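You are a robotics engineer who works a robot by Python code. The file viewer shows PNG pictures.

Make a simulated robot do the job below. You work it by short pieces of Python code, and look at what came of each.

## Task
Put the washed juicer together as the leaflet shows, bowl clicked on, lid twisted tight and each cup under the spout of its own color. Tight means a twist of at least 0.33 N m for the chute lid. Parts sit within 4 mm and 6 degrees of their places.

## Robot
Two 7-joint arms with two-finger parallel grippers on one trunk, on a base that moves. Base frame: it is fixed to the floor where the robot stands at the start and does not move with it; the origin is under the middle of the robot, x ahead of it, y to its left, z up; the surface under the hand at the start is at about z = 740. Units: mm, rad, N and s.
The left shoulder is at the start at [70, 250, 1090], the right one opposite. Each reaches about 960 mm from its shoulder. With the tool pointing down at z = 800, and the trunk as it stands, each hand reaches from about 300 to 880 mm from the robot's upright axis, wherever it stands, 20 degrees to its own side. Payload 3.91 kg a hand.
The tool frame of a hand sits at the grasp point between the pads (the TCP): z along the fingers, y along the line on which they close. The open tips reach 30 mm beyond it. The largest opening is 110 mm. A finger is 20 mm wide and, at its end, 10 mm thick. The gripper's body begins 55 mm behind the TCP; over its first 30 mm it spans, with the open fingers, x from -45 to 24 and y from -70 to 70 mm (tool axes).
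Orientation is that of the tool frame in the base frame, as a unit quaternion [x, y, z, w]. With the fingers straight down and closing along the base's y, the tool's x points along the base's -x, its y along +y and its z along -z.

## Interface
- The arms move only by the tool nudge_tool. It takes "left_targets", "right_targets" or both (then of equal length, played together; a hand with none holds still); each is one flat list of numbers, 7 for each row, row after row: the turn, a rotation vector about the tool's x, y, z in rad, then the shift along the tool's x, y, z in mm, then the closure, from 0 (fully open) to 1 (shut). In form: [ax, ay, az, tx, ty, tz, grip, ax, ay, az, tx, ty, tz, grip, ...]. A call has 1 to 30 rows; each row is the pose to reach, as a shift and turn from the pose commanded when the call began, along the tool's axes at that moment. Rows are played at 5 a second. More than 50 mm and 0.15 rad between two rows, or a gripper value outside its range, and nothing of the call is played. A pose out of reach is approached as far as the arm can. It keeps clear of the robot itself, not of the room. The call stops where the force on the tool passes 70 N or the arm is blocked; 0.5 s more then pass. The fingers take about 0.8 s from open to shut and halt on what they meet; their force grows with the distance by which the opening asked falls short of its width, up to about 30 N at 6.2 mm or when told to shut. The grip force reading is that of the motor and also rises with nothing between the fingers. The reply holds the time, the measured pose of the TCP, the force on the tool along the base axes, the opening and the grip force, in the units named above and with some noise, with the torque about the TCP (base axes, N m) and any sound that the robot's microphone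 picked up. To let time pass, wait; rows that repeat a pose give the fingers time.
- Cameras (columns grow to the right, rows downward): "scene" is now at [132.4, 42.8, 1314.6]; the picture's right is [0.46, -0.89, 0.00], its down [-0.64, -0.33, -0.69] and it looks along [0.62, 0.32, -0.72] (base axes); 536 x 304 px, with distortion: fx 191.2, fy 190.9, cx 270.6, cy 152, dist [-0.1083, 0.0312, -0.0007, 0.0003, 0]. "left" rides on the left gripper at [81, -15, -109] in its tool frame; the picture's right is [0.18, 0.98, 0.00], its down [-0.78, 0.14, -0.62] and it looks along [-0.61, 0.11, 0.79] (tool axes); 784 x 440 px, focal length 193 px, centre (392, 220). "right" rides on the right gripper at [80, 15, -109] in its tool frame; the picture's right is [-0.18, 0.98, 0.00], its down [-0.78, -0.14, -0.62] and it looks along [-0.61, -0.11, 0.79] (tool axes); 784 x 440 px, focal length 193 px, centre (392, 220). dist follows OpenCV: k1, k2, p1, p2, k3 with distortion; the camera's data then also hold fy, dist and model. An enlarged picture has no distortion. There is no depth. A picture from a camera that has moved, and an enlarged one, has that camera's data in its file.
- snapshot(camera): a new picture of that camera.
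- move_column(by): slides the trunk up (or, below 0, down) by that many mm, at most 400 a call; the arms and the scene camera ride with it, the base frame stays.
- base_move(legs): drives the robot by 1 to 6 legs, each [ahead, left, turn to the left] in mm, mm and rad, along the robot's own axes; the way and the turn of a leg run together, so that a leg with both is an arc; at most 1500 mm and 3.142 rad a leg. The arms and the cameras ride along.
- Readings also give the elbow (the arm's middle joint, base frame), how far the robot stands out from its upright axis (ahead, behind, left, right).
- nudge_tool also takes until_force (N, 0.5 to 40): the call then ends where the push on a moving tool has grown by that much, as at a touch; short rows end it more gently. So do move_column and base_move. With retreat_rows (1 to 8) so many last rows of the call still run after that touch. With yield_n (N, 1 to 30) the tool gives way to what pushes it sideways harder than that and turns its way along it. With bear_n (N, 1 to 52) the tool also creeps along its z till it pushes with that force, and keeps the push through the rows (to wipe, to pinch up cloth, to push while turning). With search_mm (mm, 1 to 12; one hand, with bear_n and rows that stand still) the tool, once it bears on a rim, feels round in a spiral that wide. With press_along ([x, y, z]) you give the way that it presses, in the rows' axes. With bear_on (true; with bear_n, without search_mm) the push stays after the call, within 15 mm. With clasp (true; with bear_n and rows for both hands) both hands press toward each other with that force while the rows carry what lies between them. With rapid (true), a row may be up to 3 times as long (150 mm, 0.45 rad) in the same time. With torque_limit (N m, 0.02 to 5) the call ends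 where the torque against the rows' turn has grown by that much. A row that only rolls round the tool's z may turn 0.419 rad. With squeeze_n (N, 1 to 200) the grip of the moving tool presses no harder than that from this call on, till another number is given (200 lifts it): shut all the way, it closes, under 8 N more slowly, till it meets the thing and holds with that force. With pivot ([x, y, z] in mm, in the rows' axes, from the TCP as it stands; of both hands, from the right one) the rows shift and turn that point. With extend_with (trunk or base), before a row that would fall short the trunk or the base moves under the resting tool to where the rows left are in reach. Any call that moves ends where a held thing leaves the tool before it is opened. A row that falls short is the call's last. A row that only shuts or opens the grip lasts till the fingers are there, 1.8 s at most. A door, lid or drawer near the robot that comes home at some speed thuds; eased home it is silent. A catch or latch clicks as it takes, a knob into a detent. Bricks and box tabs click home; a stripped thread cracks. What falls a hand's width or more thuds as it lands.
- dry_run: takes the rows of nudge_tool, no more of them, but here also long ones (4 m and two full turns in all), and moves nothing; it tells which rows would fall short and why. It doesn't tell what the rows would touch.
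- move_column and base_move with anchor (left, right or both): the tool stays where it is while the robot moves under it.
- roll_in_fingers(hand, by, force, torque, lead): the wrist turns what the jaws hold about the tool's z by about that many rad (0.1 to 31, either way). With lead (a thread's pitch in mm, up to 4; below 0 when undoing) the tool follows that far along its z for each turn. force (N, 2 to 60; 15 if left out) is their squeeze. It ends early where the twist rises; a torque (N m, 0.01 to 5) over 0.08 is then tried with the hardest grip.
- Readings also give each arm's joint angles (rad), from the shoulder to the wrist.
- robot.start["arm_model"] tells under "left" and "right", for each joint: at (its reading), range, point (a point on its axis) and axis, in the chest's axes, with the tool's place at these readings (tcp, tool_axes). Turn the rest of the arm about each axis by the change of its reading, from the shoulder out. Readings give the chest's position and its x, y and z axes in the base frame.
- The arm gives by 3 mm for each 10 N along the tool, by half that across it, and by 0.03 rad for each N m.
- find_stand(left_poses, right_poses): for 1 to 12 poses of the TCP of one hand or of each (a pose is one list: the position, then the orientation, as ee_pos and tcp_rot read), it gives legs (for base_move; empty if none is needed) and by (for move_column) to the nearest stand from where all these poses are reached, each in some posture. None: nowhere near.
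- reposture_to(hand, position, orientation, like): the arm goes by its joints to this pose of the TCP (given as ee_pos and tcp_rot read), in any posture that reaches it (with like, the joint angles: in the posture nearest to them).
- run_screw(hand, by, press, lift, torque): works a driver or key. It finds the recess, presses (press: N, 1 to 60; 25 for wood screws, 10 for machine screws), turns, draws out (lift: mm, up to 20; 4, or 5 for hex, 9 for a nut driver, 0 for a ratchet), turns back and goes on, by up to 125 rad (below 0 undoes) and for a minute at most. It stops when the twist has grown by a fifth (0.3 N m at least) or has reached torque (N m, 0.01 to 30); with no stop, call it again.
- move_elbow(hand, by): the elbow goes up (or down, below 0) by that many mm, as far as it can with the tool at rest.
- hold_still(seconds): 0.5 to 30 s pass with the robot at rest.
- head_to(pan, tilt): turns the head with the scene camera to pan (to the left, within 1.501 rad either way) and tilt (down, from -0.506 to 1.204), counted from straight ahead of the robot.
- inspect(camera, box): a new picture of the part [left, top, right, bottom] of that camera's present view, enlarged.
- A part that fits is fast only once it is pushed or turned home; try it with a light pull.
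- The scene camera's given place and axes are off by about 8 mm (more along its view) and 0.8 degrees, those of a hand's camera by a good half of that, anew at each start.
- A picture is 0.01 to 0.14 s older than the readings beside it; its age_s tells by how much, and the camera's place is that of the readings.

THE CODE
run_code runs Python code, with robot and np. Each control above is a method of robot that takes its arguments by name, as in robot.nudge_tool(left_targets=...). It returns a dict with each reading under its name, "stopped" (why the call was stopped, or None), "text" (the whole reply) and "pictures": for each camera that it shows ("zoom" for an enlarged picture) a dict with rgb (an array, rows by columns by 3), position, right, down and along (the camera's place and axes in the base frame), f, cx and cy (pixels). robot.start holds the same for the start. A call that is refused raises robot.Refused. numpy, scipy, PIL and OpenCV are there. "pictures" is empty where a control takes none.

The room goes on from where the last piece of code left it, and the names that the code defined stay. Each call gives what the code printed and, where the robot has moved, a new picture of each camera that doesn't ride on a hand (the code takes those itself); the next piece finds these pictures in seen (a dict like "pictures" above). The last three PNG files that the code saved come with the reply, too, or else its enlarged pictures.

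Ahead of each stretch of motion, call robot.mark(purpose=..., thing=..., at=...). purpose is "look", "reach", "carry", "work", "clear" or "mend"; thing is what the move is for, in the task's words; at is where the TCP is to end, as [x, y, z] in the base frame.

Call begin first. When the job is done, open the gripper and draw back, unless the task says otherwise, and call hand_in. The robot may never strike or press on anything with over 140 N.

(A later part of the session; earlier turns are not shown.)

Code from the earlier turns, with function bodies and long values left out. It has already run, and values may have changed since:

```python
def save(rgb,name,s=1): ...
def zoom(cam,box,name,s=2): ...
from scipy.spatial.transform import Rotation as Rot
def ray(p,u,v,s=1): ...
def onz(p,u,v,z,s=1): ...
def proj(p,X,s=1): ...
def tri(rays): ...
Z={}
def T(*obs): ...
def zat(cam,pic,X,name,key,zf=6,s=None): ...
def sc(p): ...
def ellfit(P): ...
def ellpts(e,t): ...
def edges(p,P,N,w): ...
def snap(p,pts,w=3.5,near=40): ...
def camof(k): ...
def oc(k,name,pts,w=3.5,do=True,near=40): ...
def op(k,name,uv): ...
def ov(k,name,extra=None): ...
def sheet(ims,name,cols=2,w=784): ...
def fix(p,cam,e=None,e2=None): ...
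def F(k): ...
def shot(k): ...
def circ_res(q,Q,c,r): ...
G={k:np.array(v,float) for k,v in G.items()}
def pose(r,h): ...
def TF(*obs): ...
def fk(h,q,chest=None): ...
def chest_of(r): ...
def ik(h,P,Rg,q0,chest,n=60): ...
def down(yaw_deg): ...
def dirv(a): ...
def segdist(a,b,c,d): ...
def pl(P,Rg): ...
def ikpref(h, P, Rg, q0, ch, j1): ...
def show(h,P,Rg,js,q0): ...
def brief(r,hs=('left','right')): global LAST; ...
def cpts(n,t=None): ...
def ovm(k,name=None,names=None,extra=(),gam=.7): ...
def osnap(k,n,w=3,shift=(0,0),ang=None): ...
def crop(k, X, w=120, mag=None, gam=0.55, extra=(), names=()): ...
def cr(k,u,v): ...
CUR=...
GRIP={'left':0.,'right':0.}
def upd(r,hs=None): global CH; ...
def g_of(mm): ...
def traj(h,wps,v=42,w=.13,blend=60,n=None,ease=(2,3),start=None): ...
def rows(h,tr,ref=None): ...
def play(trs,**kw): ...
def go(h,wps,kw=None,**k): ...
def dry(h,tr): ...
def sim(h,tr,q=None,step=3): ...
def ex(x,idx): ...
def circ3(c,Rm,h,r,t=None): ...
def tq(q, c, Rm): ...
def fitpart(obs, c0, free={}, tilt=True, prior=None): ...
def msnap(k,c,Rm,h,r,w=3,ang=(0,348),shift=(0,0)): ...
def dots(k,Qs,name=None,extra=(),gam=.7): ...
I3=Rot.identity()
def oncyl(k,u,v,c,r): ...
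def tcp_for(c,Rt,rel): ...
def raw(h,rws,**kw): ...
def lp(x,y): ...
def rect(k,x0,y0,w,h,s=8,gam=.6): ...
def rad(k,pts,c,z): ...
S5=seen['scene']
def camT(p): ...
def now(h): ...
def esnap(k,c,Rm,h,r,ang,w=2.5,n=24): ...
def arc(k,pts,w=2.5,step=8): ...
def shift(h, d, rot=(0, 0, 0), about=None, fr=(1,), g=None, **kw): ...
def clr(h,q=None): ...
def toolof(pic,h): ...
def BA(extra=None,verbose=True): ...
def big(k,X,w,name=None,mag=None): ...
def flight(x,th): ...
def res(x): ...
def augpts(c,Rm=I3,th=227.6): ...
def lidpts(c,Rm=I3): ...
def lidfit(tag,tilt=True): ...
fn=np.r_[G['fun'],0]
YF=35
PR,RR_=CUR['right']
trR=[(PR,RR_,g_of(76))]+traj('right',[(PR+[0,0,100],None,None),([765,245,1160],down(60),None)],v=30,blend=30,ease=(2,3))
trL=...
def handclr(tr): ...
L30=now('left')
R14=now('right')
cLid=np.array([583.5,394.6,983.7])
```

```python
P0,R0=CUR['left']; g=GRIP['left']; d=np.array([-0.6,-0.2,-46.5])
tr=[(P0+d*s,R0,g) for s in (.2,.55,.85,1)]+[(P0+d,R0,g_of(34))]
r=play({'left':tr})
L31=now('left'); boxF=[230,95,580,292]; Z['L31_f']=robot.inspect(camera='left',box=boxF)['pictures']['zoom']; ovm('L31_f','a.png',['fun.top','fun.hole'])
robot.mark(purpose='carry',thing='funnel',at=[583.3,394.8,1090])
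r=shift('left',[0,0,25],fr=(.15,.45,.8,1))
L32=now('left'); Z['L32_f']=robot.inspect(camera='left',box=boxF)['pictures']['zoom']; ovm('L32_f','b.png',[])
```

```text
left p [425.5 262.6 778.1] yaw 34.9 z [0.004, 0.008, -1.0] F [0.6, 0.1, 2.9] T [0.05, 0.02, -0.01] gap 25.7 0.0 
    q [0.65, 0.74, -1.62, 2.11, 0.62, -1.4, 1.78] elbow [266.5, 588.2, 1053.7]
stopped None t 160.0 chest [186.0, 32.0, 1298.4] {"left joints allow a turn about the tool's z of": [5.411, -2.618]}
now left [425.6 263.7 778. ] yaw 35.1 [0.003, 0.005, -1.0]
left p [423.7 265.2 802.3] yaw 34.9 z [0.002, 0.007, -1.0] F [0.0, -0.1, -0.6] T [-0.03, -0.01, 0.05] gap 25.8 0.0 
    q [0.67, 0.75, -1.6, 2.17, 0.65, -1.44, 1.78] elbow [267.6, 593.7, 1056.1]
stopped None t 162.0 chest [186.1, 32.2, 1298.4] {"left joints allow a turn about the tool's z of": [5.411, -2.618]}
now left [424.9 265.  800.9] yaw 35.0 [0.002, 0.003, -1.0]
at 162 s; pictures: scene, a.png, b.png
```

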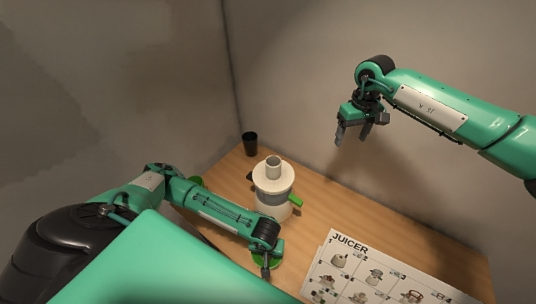

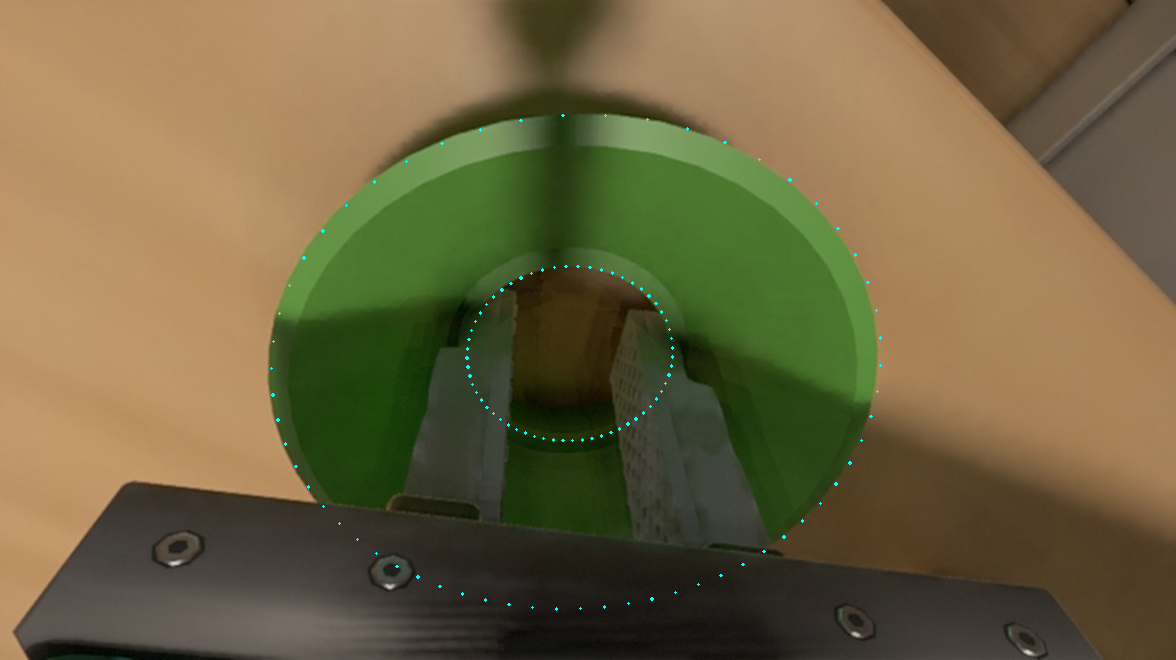

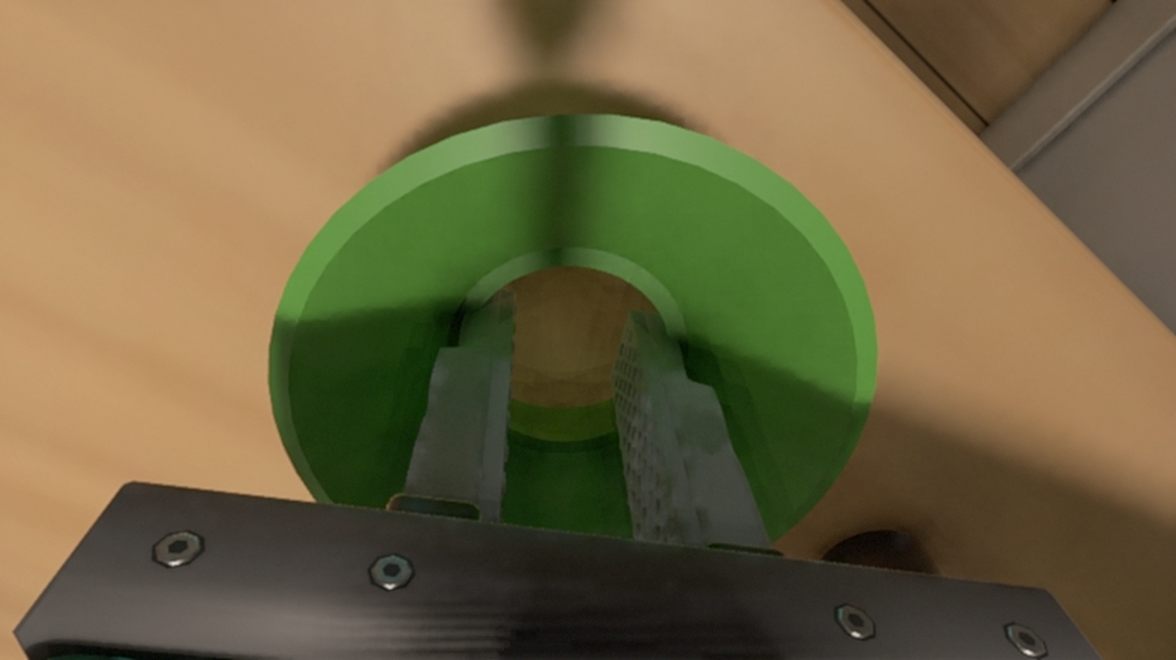

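```python
Qf1=snap(Z['L32_f'],[(269,375),(285,290),(340,215),(440,143),(570,114),(700,132),(800,190),(860,270),(877,355),(860,440),(800,520),(295,465)],3,near=60)
Qf2=arc('L32_f',[(505,288),(535,272),(572,266),(610,272),(640,290)],3)
P0,R0=CUR['left']
cF,RF=fitpart([('L32_f',Qf1,44.8,58),('L32_f',Qf2,19.8,23.4)],P0+[0,0,-38])
relF=R0.inv().apply(cF-P0); print(relF)
Rt=Rot.from_rotvec([0.005,-0.003,0])*down(35); Pt=tcp_for([583.2,395.0,1076],Rt,relF)
tr=traj('left',[([428,267,1138],None),(Pt*[1,1,0]+[0,0,1138],Rt),(Pt,Rt)],v=30,blend=[85,20],ease=(3,4))
dry('left',tr); q=sim('left',tr,step=6); print([ (p+Rm.apply(relF)).round(0).tolist() for p,Rm,_ in tr]); print(handclr(tr))
```

```text
c [425.  265.  762.7] +- [0.1 0.1 0.1] tilt mrad [ 1.1 -1.5] +- [2.6 2.8] {} [0.25, 0.16]
[ 0.  -0.1 38.1]
21 rows; left hand would fall short: row 9, 10, 11, 12 (row 9: joint 4 at its end (1 is at the shoulder); short by 20.0 mm and 0.0 rad; another posture of the arm reaches the last pose; with extend_with the robot looks for a place from which the rows are in reach)
0 [424.9 265.1 808.4] 0.0 [0.68, 0.76, -1.59, 2.18, 0.67, -1.44, 1.78] [ 270.   595.4 1061.2] v 538 leaf 185
6 [426.4 266.  965.3] 0.0 [0.87, 0.77, -1.41, 2.47, 0.99, -1.73, 1.9] [ 307.4  613.4 1108.2] v 549 leaf 239
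12 [ 458.4  292.1 1129.4] 0.4 [1.18, 0.75, -1.08, 2.48, 1.56, -1.93, 1.95] [ 359.9  625.  1191.1] v 551 leaf 365
18 [ 580.5  392.7 1131.4] 0.0 [1.2, 0.84, -1.05, 2.09, 1.46, -1.9, 1.46] [ 333.2  642.8 1205.6] v 573 leaf 407
20 [ 583.1  394.9 1114.1] 0.0 [1.17, 0.84, -1.07, 2.08, 1.42, -1.87, 1.44] [ 329.1  642.7 1198.7] v 574 leaf 395
[[425.0, 265.0, 770.0], [425.0, 265.0, 785.0], [425.0, 265.0, 808.0], [426.0, 265.0, 837.0], [426.0, 266.0, 867.0], [426.0, 266.0, 897.0], [426.0, 266.0, 927.0], [427.0, 266.0, 957.0], [427.0, 266.0, 987.0], [427.0, 267.0, 1017.0], [430.0, 269.0, 1046.0], [440.0, 277.0, 1073.0], [458.0, 292.0, 1091.0], [481.0, 310.0, 1099.0], [504.0, 329.0, 1100.0], [527.0, 348.0, 1100.0], [550.0, 367.0, 1100.0], [568.0, 383.0, 1100.0], [581.0, 393.0, 1093.0], [583.0, 395.0, 1082.0], [583.0, 395.0, 1076.0]]
[168, 168, 167, 167, 167, 166, 166, 166, 166, 165, 162, 150, 129, 105, 83, 67, 63, 69, 72, 70, 70]
at 164 s; pictures: scene
```

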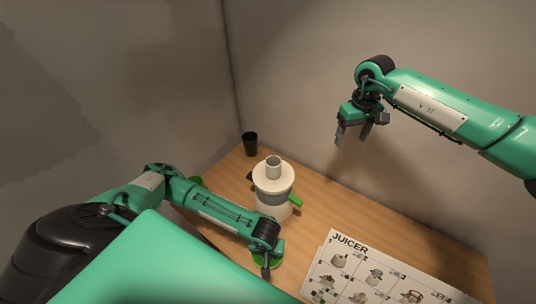

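```python
tr=traj('left',[([478,252,1000],None),([505,275,1138],None),(Pt*[1,1,0]+[0,0,1138],Rt),(Pt,Rt)],v=30,blend=[60,50,20],ease=(3,4))
rr=dry('left',tr); print([ (p+Rm.apply(relF)).round(0).tolist() for p,Rm,_ in tr]); print(handclr(tr))
if 'every row' in rr['text']:
    r=play({'left':tr})
    L33=now('left'); P0,R0=CUR['left']; cF=P0+R0.apply(relF); print(cF)
    def funpts(c,Rm=I3): return [circ3(c,Rm,44.8,58),circ3(c,Rm,19.8,23.4,np.linspace(0,6.28,24)),circ3(c,Rm,0,30.5,np.linspace(0,6.28,24))]
    Z['L33_f']=robot.inspect(camera='left',box=boxF)['pictures']['zoom']; dots('L33_f',[],'a.png',lidpts(cLid))
    zat('right',R14,[584,395,1070],None,'R33',3); dots('R33',[],'b.png',funpts(cF)+lidpts(cLid)[::2])
    zat('scene',S5,[584,394,1060],None,'S33',5.5); dots('S33',[],'c.png',funpts(cF)+lidpts(cLid)[::2])
```

```text
20 rows; every row is in reach
[[427.0, 265.0, 770.0], [431.0, 264.0, 784.0], [437.0, 262.0, 806.0], [444.0, 260.0, 835.0], [452.0, 258.0, 864.0], [460.0, 257.0, 893.0], [467.0, 255.0, 922.0], [474.0, 255.0, 951.0], [481.0, 257.0, 980.0], [487.0, 260.0, 1009.0], [493.0, 265.0, 1038.0], [499.0, 271.0, 1067.0], [511.0, 285.0, 1089.0], [527.0, 308.0, 1099.0], [543.0, 333.0, 1100.0], [560.0, 359.0, 1100.0], [573.0, 379.0, 1100.0], [581.0, 392.0, 1093.0], [583.0, 395.0, 1082.0], [583.0, 395.0, 1076.0]]
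[166, 163, 158, 151, 145, 139, 132, 126, 119, 112, 105, 97, 80, 59, 46, 50, 65, 71, 70, 70]
left p [ 583.2  392.9 1115. ] yaw 35.0 z [0.003, 0.003, -1.0] F [-0.5, -0.1, 0.2] T [-0.01, -0.05, -0.02] gap 25.8 0.1 
    q [1.4, 0.9, -1.34, 2.1, 1.52, -1.71, 1.48] elbow [322.4, 655.6, 1261.1]
stopped None t 170.6 chest [189.1, 32.1, 1300.9] {"left joints allow a turn about the tool's z of": [4.363, -1.396]}
now left [ 582.6  393.8 1115.1] yaw 35.0 [0.002, -0.001, -1.0]
[ 582.7  393.7 1077. ]
at 172 s; pictures: scene, a.png, b.png, c.png
```

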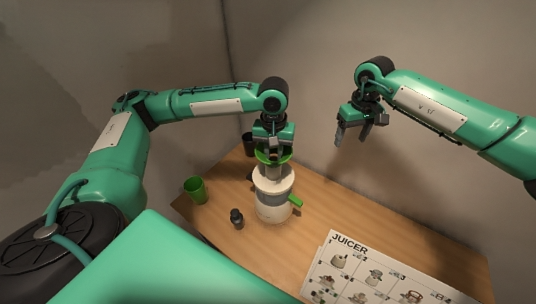

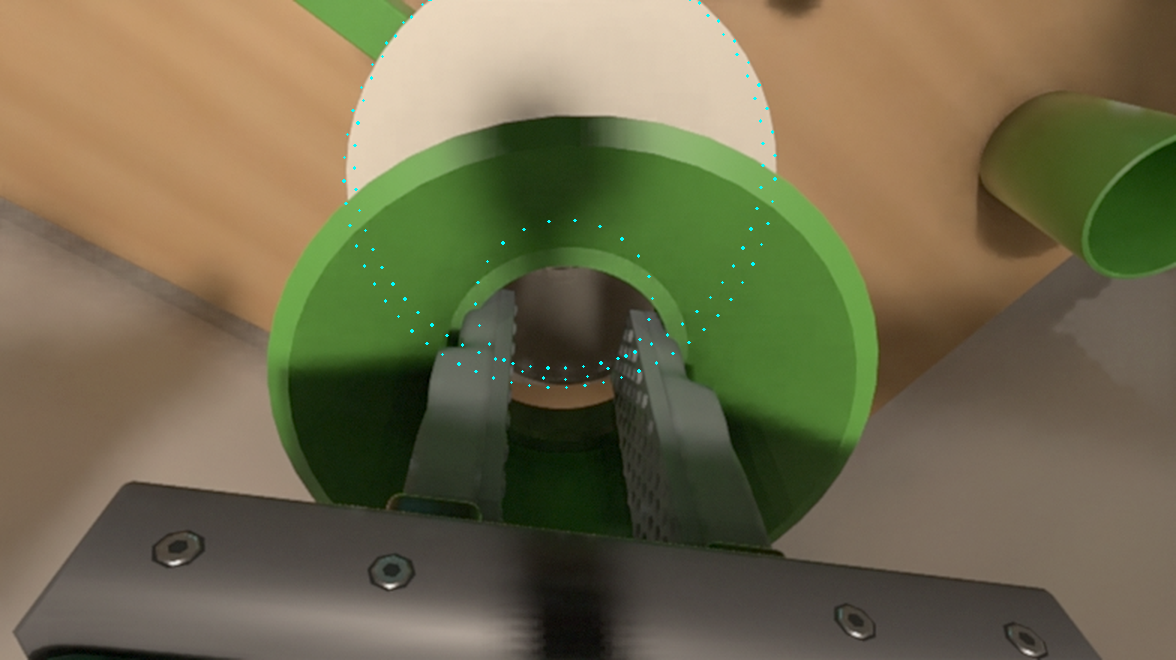

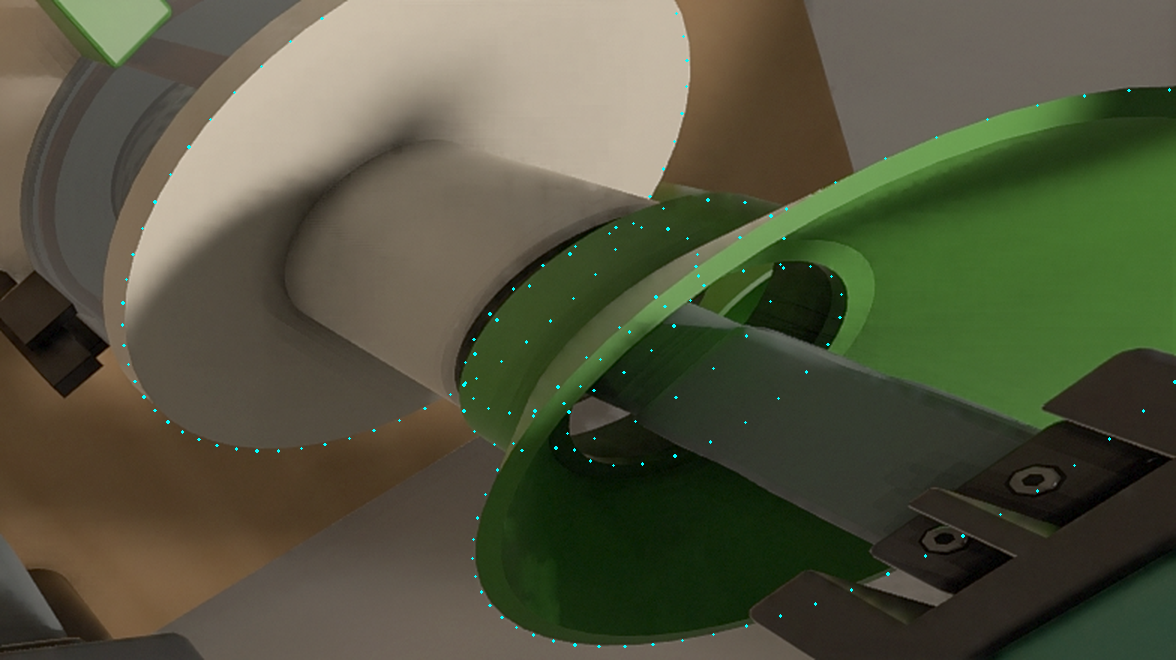

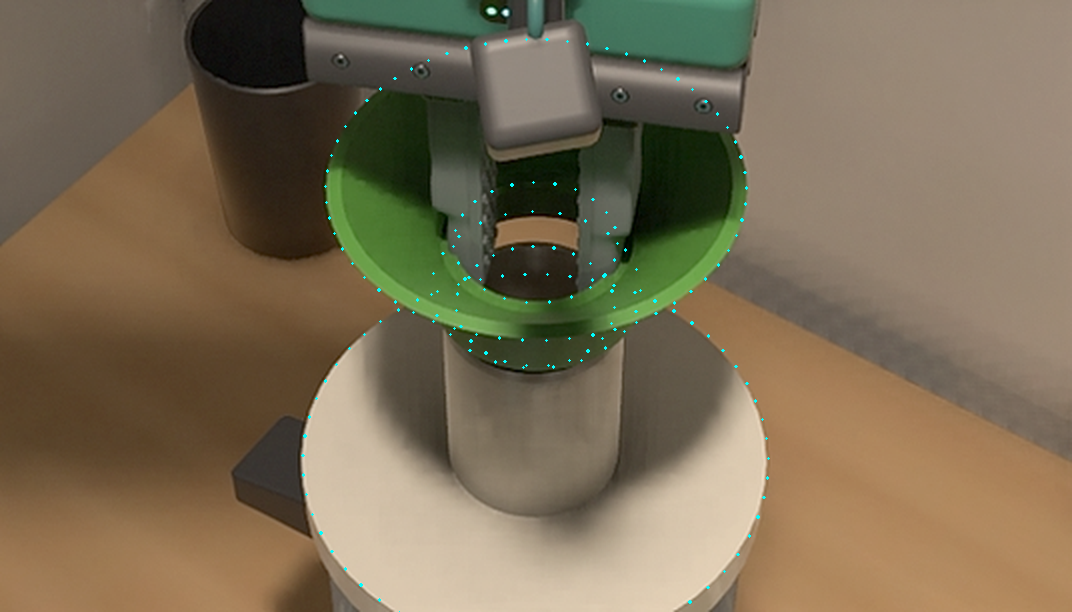

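```python
P0,R0=CUR['left']; g=GRIP['left']
r=play({'left':[(P0+[0.3,0.9,-z],R0,g) for z in (3,6,9,12,15,18,21,24,27,29)]},until_force=3)
def funlook(tag):
    global cF
    pic=now('left'); P0,R0=CUR['left']; cF=P0+R0.apply(relF); print(cF)
    Z['L_'+tag]=robot.inspect(camera='left',box=boxF)['pictures']['zoom']; dots('L_'+tag,[],'a.png',lidpts(cLid)[::2])
    zat('right',R14,[584,395,1070],None,'R_'+tag,3); dots('R_'+tag,[],'b.png',funpts(cF)[::2]+lidpts(cLid)[:1])
    zat('scene',S5,[584,394,1060],None,'S_'+tag,5.5); dots('S_'+tag,[],'c.png',funpts(cF)[::2]+lidpts(cLid)[:1])
funlook('f34')
```

```text
left p [ 583.7  393.8 1099. ] yaw 35.0 z [0.003, 0.003, -1.0] F [-0.3, 0.5, 1.0] T [0.01, 0.04, -0.02] gap 25.8 0.1 
    q [1.36, 0.9, -1.35, 2.09, 1.48, -1.68, 1.46] elbow [322.7, 653.9, 1249.1]
stopped stopped in row 8 (left hand): the force on the tool changed by as much as was asked; the commanded pose now lies on the row's line, as far along as the tool got t 175.8 chest [189.0, 32.2, 1300.8] {"left joints allow a turn about the tool's z of": [4.363, -1.571], 'stopped in row 8 (left hand)': "the force on the tool changed by as much as was asked; the commanded pose now lies on the row's line, as far along as the tool got"}
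now left [ 584.8  394.6 1097.7] yaw 35.1 [0.002, -0.0, -1.0]
[ 584.9  394.5 1059.6]
at 177 s; pictures: scene, a.png, b.png, c.png
```

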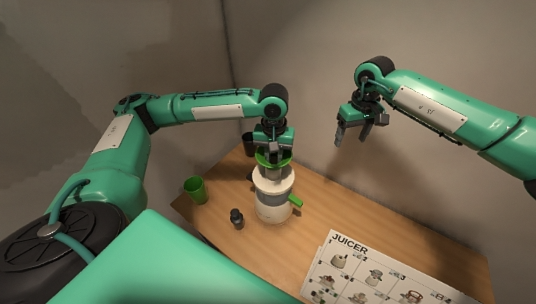

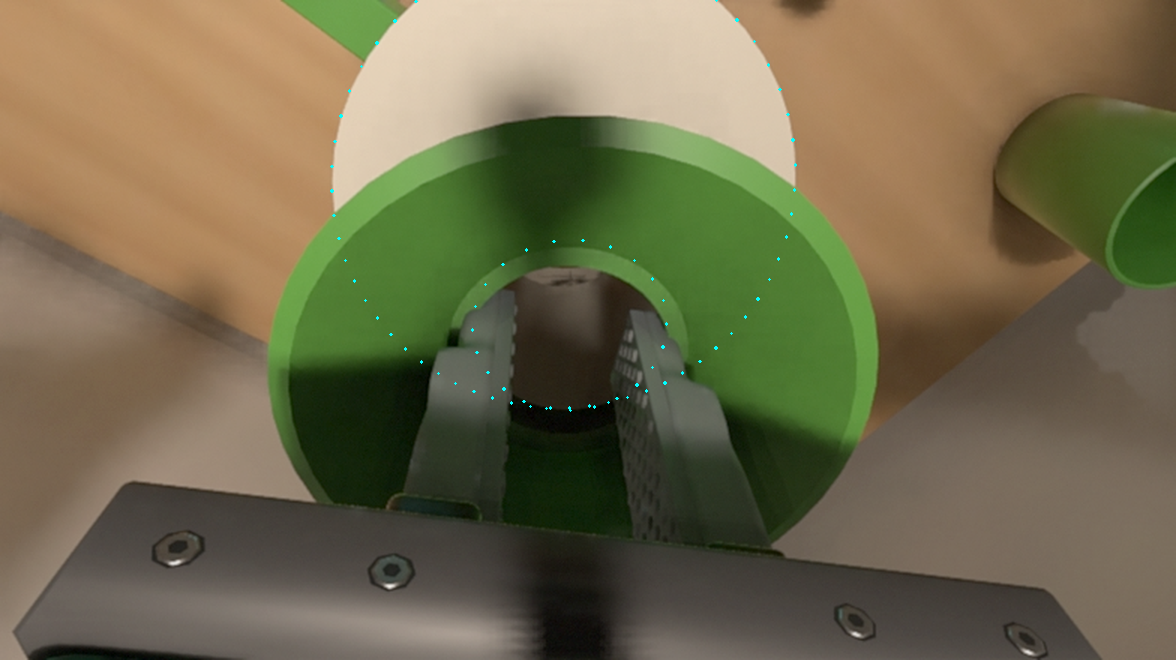

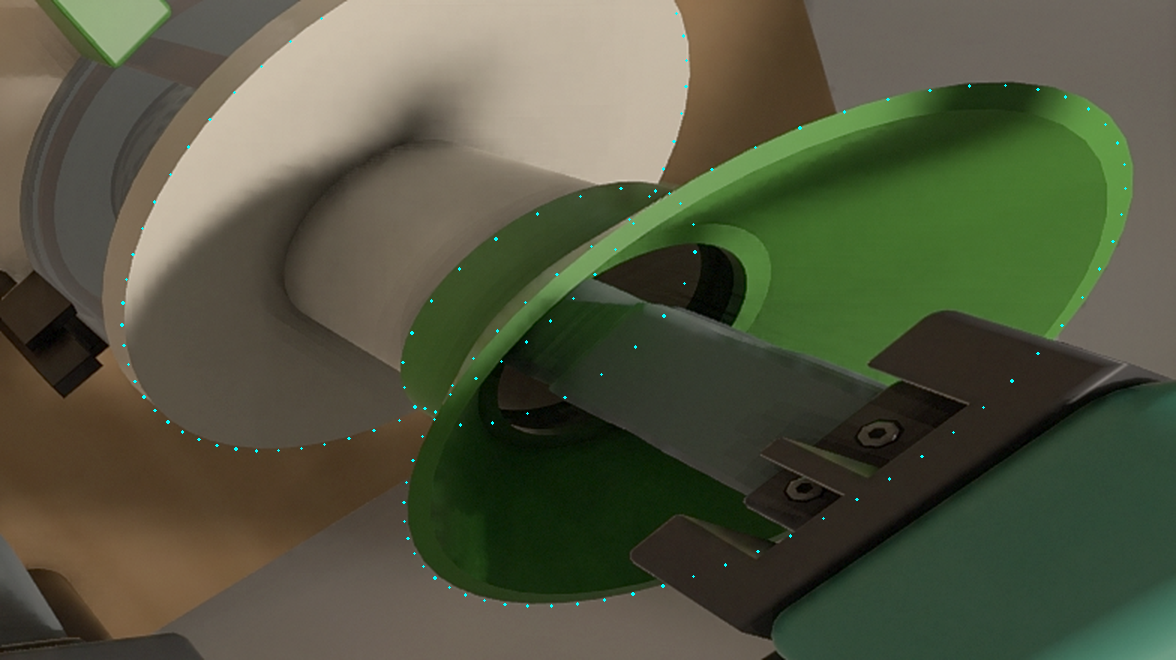

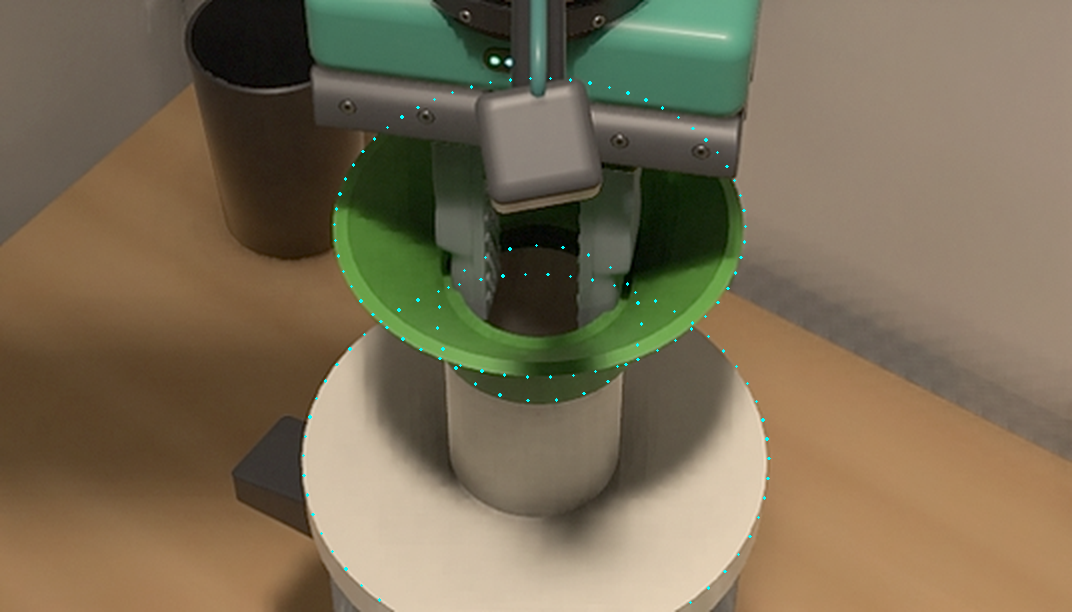

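```python
P0,R0=CUR['left']
r=play({'left':[(P0,R0,g_of(12))]})
def funfit(tag,c0):
    zat('right',R14,[584,395,1070],None,'R_'+tag,3); zat('scene',S5,[584,394,1060],None,'S_'+tag,5.5)
    Q1=esnap('R_'+tag,c0,I3,44.8,58,(190,380),9,30); Q2=esnap('S_'+tag,c0,I3,44.8,58,(130,320),6,30)
    dots('R_'+tag,[Q1],'b.png'); dots('S_'+tag,[Q2],'c.png')
    return fitpart([('R_'+tag,Q1,44.8,58),('S_'+tag,Q2,44.8,58)],c0)
funfit('f35',np.array([584,394.5,1051.5]))
```

```text
left p [ 584.   393.5 1098.9] yaw 35.0 z [0.003, -0.001, -1.0] F [0.1, -0.6, -0.1] T [0.02, -0.01, -0.01] gap 11.6 0.1 
    q [1.36, 0.9, -1.35, 2.09, 1.48, -1.68, 1.46] elbow [321.4, 655.9, 1253.0]
stopped None t 179.8 chest [189.1, 32.0, 1300.9] {'left_mean force': [-0.06, 0.25, 0.18], 'right_mean force': [-0.11, -0.02, 0.14], "left joints allow a turn about the tool's z of": [4.363, -1.571]}
c [ 582.1  395.9 1050.8] +- [0.1 0.2 0.2] tilt mrad [15.2  3.8] +- [4.2 1.7] {} [1.36, 2.08]
at 180 s; pictures: scene, b.png, c.png
```

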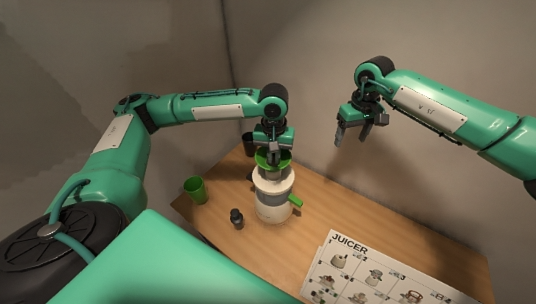

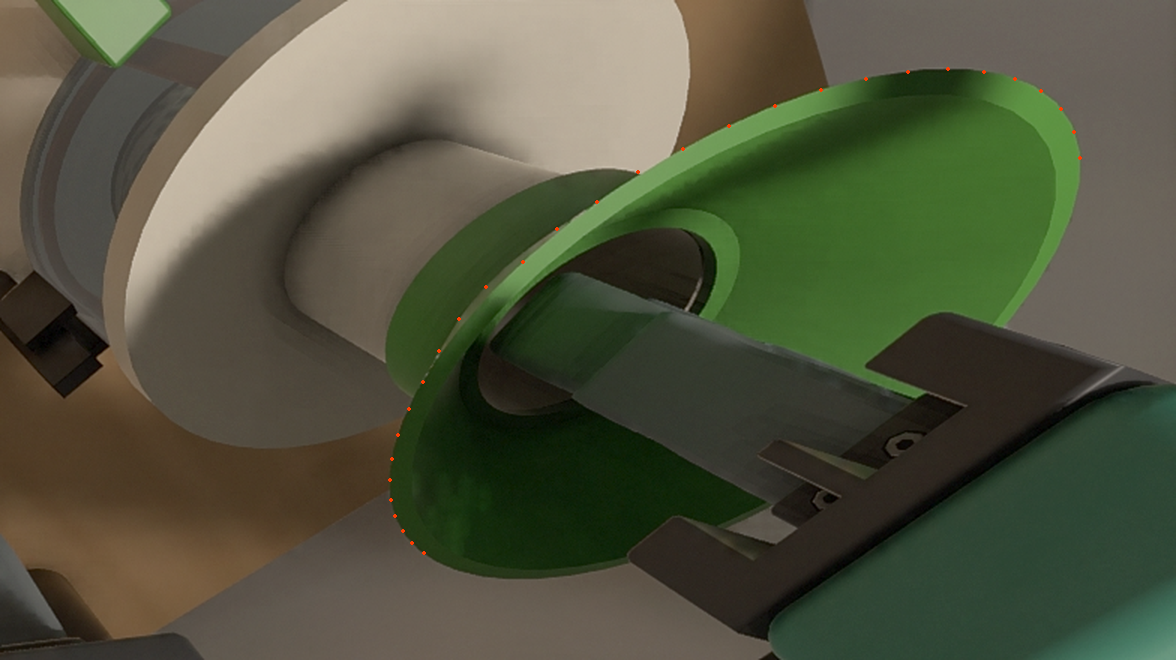

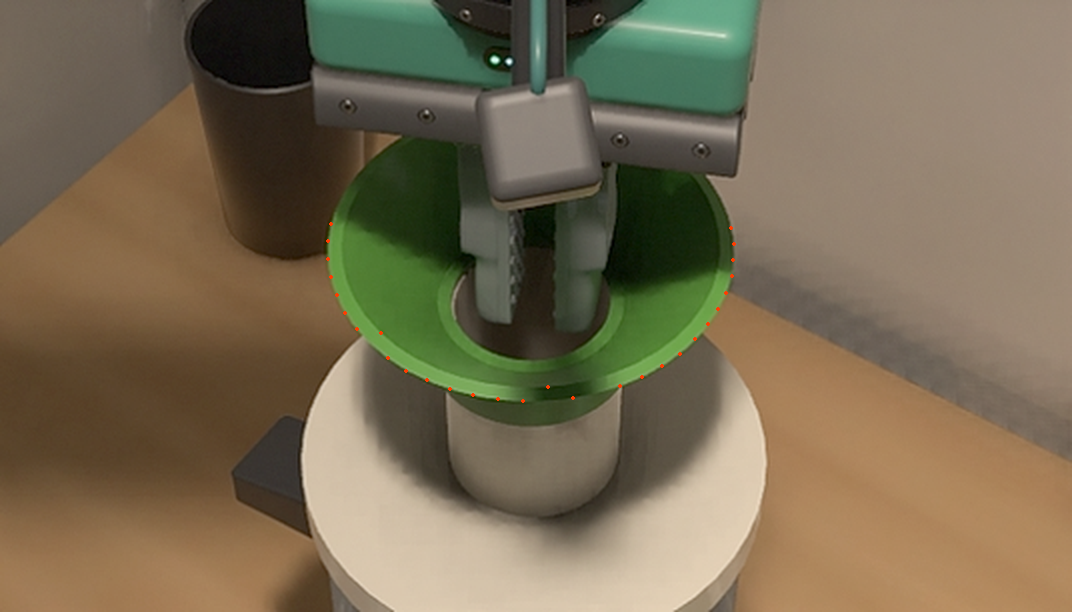

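```python
cFun=np.array([582.6,395.4,1050.8])
pu=np.r_[G['ptop'][:2],0]; YU=-3
P0,R0=CUR['left']
tr=traj('left',[(P0+[0,0,55],None,g_of(12)),(pu+[0,0,1145],down(YU+6),g_of(62)),(pu+[0,0,912],down(YU),g_of(62))],v=32,blend=[22,55])
rr=dry('left',tr); print(handclr(tr),[p.round().tolist() for p,_,_ in tr])
if 'every row' in rr['text']:
    robot.mark(purpose='reach',thing='pusher',at=[424.7,442.7,862])
    r=play({'left':tr})
    L36=now('left'); zat('left',L36,[425,443,830],None,'L36_p',4)
    def pupts(c,Rm=I3): 
        t=np.linspace(0,6.28,30); return [circ3(c,Rm,h,r_,t) for h,r_ in ((124,13.5),(119,18.7),(76,27.5),(0,22))]
    dots('L36_p',[],'a.png',pupts(pu+[0,0,740])); dots('S_push',[],'b.png',pupts(pu+[0,0,740]))
```

```text
17 rows; every row is in reach
[70, 70, 65, 46, 26, 37, 66, 96, 112, 114, 115, 116, 117, 118, 119, 119, 120] [[584.0, 394.0, 1109.0], [584.0, 394.0, 1129.0], [571.0, 397.0, 1152.0], [550.0, 404.0, 1152.0], [522.0, 413.0, 1150.0], [493.0, 422.0, 1149.0], [464.0, 430.0, 1146.0], [439.0, 438.0, 1133.0], [426.0, 442.0, 1107.0], [425.0, 443.0, 1077.0], [425.0, 443.0, 1047.0], [425.0, 443.0, 1017.0], [425.0, 443.0, 987.0], [425.0, 443.0, 957.0], [425.0, 443.0, 935.0], [425.0, 443.0, 920.0], [425.0, 443.0, 912.0]]
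left p [424.5 445.3 912.1] yaw -2.9 z [-0.002, 0.004, -1.0] F [-0.3, -0.5, 0.4] T [-0.02, -0.01, -0.01] gap 61.8 0.0 
    q [0.94, 1.26, -1.54, 2.29, 1.03, -1.29, 0.74] elbow [160.7, 678.0, 1214.8]
stopped None t 183.8 chest [184.5, 32.6, 1300.2] {"left joints allow a turn about the tool's z of": [3.84, -2.269]}
now left [423.9 446.4 910.3] yaw -2.8 [-0.005, 0.002, -1.0]
at 184 s; pictures: scene, a.png, b.png
```

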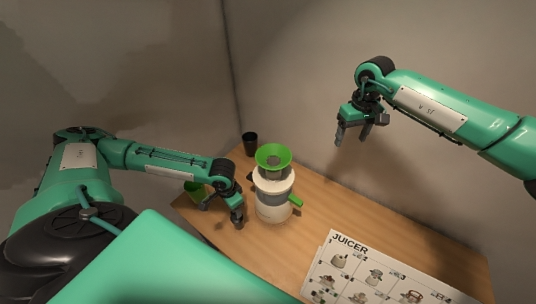

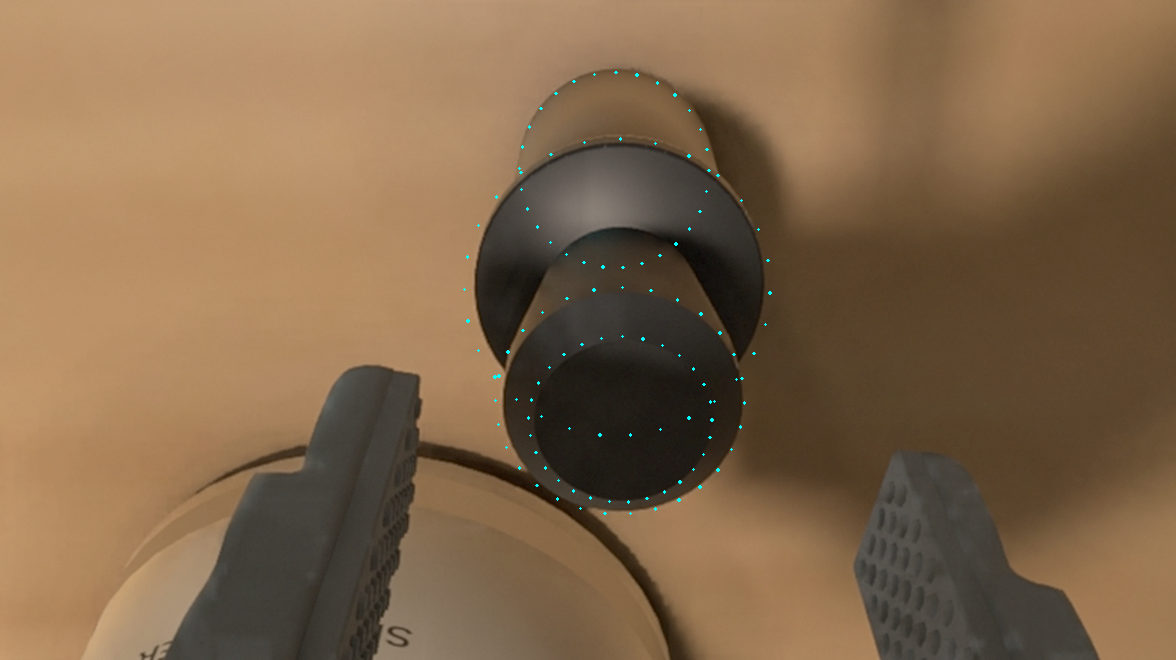

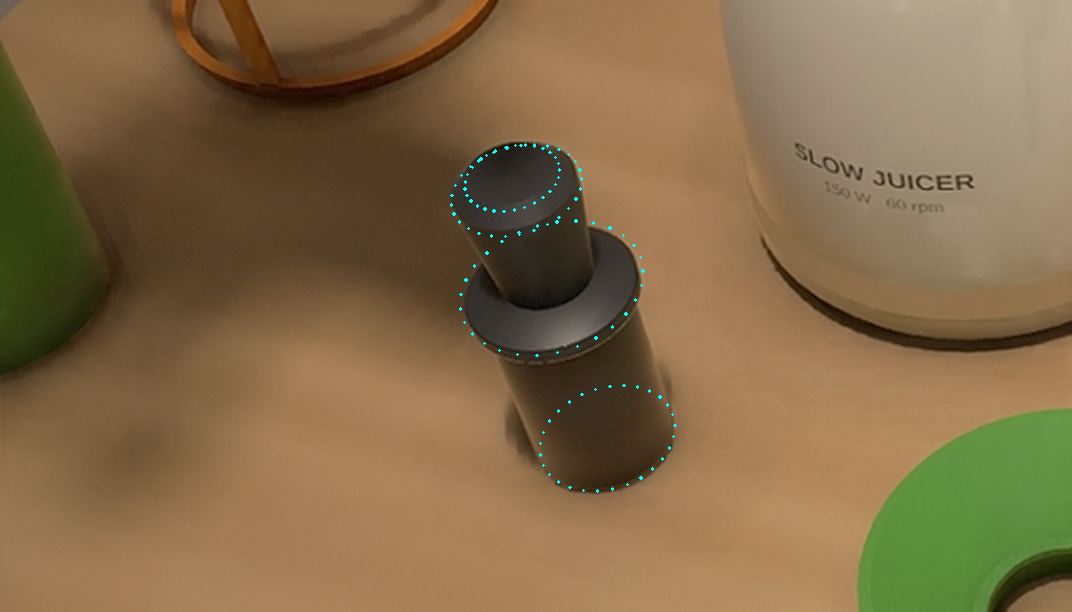

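```python
def pupts(c,Rm=I3): 
    t=np.linspace(0,6.28,30); return [circ3(c,Rm,h,r_,t) for h,r_ in ((124,13),(119.5,18),(75,26.2),(0,22.3))]
P0,R0=CUR['left']; d=np.array([0.7,-3.0,-50]); Qr=Rot.from_rotvec([-0.001,-0.002,0])
tr=[(P0+d*s,Qr*R0,g_of(g)) for s,g in ((.2,60),(.55,56),(.85,52),(1,48))]+[(P0+d,Qr*R0,1.0)]
r=play({'left':tr})
L37=now('left'); PU0=CUR['left']; boxP=[290,130,510,254]
Z['L37_p']=robot.inspect(camera='left',box=boxP)['pictures']['zoom']; dots('L37_p',[],'a.png',pupts(pu+[0,0,740]))
robot.mark(purpose='carry',thing='pusher',at=[583,395,1120])
r=shift('left',[0,0,25],fr=(.15,.45,.8,1))
L38=now('left'); Z['L38_p']=robot.inspect(camera='left',box=boxP)['pictures']['zoom']; dots('L38_p',[],'b.png')
```

```text
left p [424.8 442.1 861.1] yaw -2.9 z [0.002, 0.01, -1.0] F [0.4, -0.1, 0.7] T [-0.01, -0.01, 0.02] gap 35.0 30.0 
    q [0.87, 1.2, -1.6, 2.2, 0.92, -1.21, 0.76] elbow [175.4, 675.0, 1196.6]
stopped None t 186.0 chest [185.7, 32.6, 1302.7] {"left joints allow a turn about the tool's z of": [3.84, -2.269]}
now left [425.2 442.4 860.6] yaw -2.8 [0.002, 0.007, -1.0]
left p [426.3 442.2 886.3] yaw -3.0 z [0.002, 0.008, -1.0] F [-1.4, 0.2, -0.9] T [0.01, -0.02, 0.02] gap 35.0 30.1 
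    q [0.9, 1.23, -1.57, 2.25, 0.97, -1.25, 0.76] elbow [167.8, 676.6, 1209.3]
stopped None t 187.2 chest [185.7, 32.7, 1302.7] {"left joints allow a turn about the tool's z of": [3.84, -2.269]}
now left [425.6 444.4 886.6] yaw -2.8 [0.002, 0.006, -1.0]
at 187 s; pictures: scene, a.png, b.png
```

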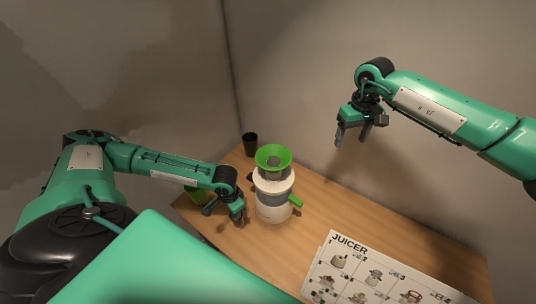

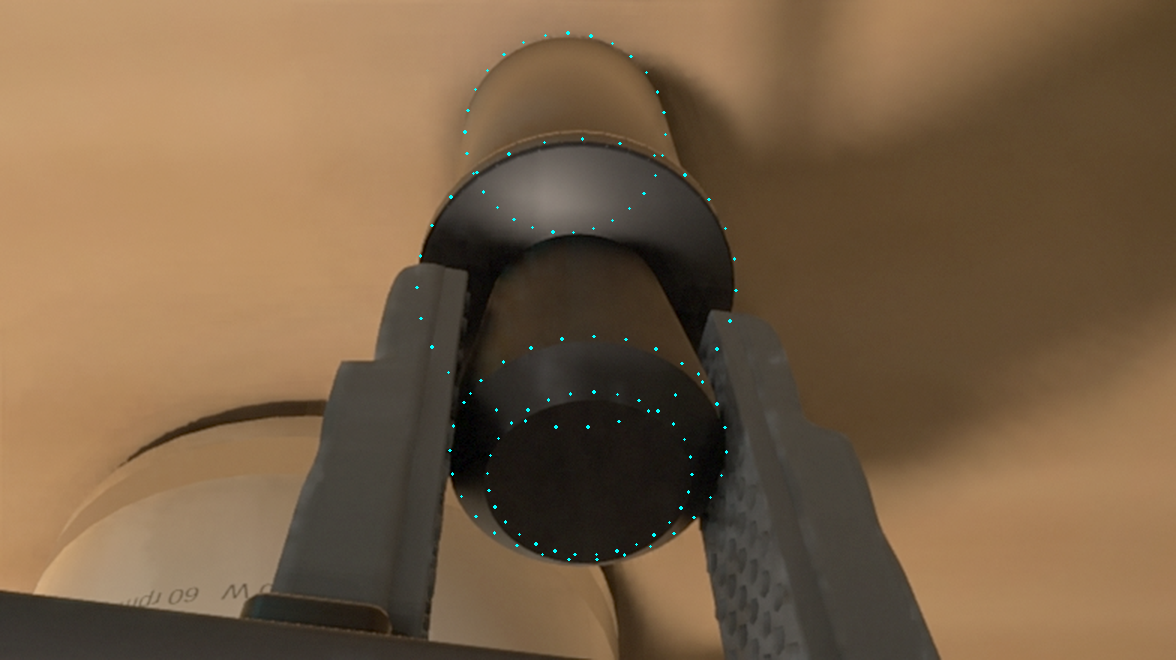

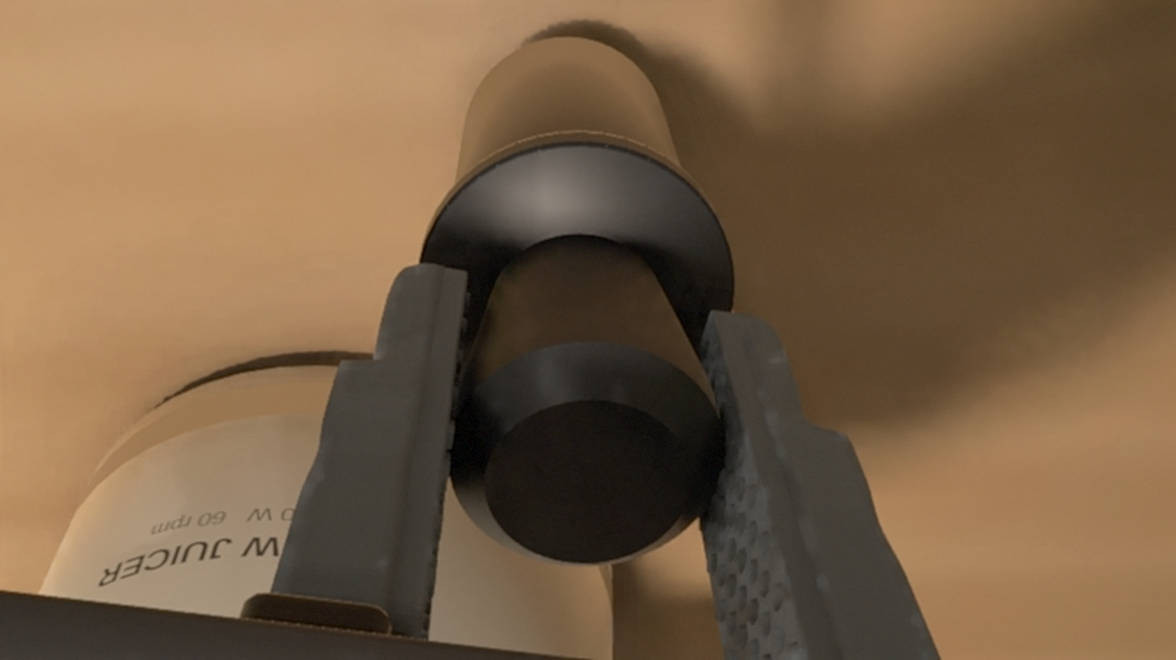

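```python
relP=PU0[1].inv().apply(np.array([425.2,442.6,739.7])-PU0[0]); print(relP)
Rt=Rot.from_euler('z',10,degrees=True)*PU0[1]; Pt=tcp_for([582.9,395.1,1078],Rt,relP)
tr=traj('left',[([450,445,1236],None),(Pt*[1,1,0]+[0,0,1236],Rt),(Pt,Rt)],v=30,blend=[60,20],ease=(3,4))
rr=dry('left',tr); sim('left',tr,step=5); print([ (p+Rm.apply(relP)).round(0).tolist() for p,Rm,_ in tr]); print(handclr(tr))
if 'every row' in rr['text']:
    r=play({'left':tr})
def pulook(tag):
    global cP
    pic=now('left'); P0,R0=CUR['left']; cP=P0+R0.apply(relP); print(cP)
    Z['L_'+tag]=robot.inspect(camera='left',box=[270,90,530,236])['pictures']['zoom']; dots('L_'+tag,[],'a.png',funpts(cFun)[:2]+pupts(cP)[2:])
    zat('right',R14,[584,395,1090],None,'R_'+tag,2.6); dots('R_'+tag,[],'b.png',funpts(cFun)[:2]+pupts(cP))
    zat('scene',S5,[584,394,1110],None,'S_'+tag,5.5); dots('S_'+tag,[],'c.png',funpts(cFun)[:2]+pupts(cP))
pulook('p39')
```

```text
[  0.2  -0.6 120.9]
21 rows; every row is in reach
0 [426.1 444.4 893.8] 0.0 [0.92, 1.23, -1.56, 2.25, 0.99, -1.25, 0.74] [ 169.3  678.8 1210.3] v 638 leaf 342
5 [ 434.6  444.6 1015.1] 0.0 [1.12, 1.3, -1.42, 2.39, 1.27, -1.46, 0.72] [ 158.1  686.1 1251.3] v 647 leaf 386
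10 [ 444.6  444.9 1157.9] 0.0 [1.39, 1.29, -1.21, 2.4, 1.67, -1.73, 0.74] [ 173.6  689.3 1286.7] v 647 leaf 474
15 [ 530.2  414.8 1236. ] 0.0 [1.55, 0.99, -1.17, 2.16, 1.77, -1.89, 0.93] [ 292.   670.8 1306.1] v 608 leaf 505
20 [ 582.9  394.9 1198.9] 0.0 [1.5, 0.87, -1.24, 2.05, 1.65, -1.84, 0.99] [ 337.3  653.1 1290.7] v 582 leaf 463
[[426.0, 444.0, 773.0], [427.0, 444.0, 787.0], [429.0, 445.0, 809.0], [431.0, 445.0, 837.0], [433.0, 445.0, 866.0], [435.0, 445.0, 894.0], [437.0, 445.0, 923.0], [439.0, 445.0, 951.0], [441.0, 445.0, 980.0], [443.0, 445.0, 1008.0], [445.0, 445.0, 1037.0], [447.0, 445.0, 1065.0], [457.0, 442.0, 1092.0], [477.0, 435.0, 1110.0], [503.0, 425.0, 1115.0], [530.0, 415.0, 1115.0], [557.0, 405.0, 1115.0], [578.0, 397.0, 1111.0], [583.0, 395.0, 1095.0], [583.0, 395.0, 1084.0], [583.0, 395.0, 1078.0]]
[118, 117, 115, 113, 111, 109, 107, 106, 104, 102, 100, 97, 88, 68, 49, 44, 57, 70, 70, 70, 70]
left p [ 583.5  392.9 1198.5] yaw 6.9 z [-0.0, 0.006, -1.0] F [-1.0, 0.3, -0.8] T [0.0, 0.01, 0.05] gap 35.0 30.0 
    q [1.62, 0.89, -1.38, 2.07, 1.7, -1.76, 1.0] elbow [330.5, 657.0, 1319.5]
stopped None t 191.8 chest [187.3, 32.3, 1303.2] {"left joints allow a turn about the tool's z of": [4.014, -1.92]}
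now left [ 582.9  393.7 1198.9] yaw 7.1 [-0.001, 0.006, -1.0]
[ 582.7  393.8 1078. ]
at 192 s; pictures: scene, a.png, b.png, c.png
```

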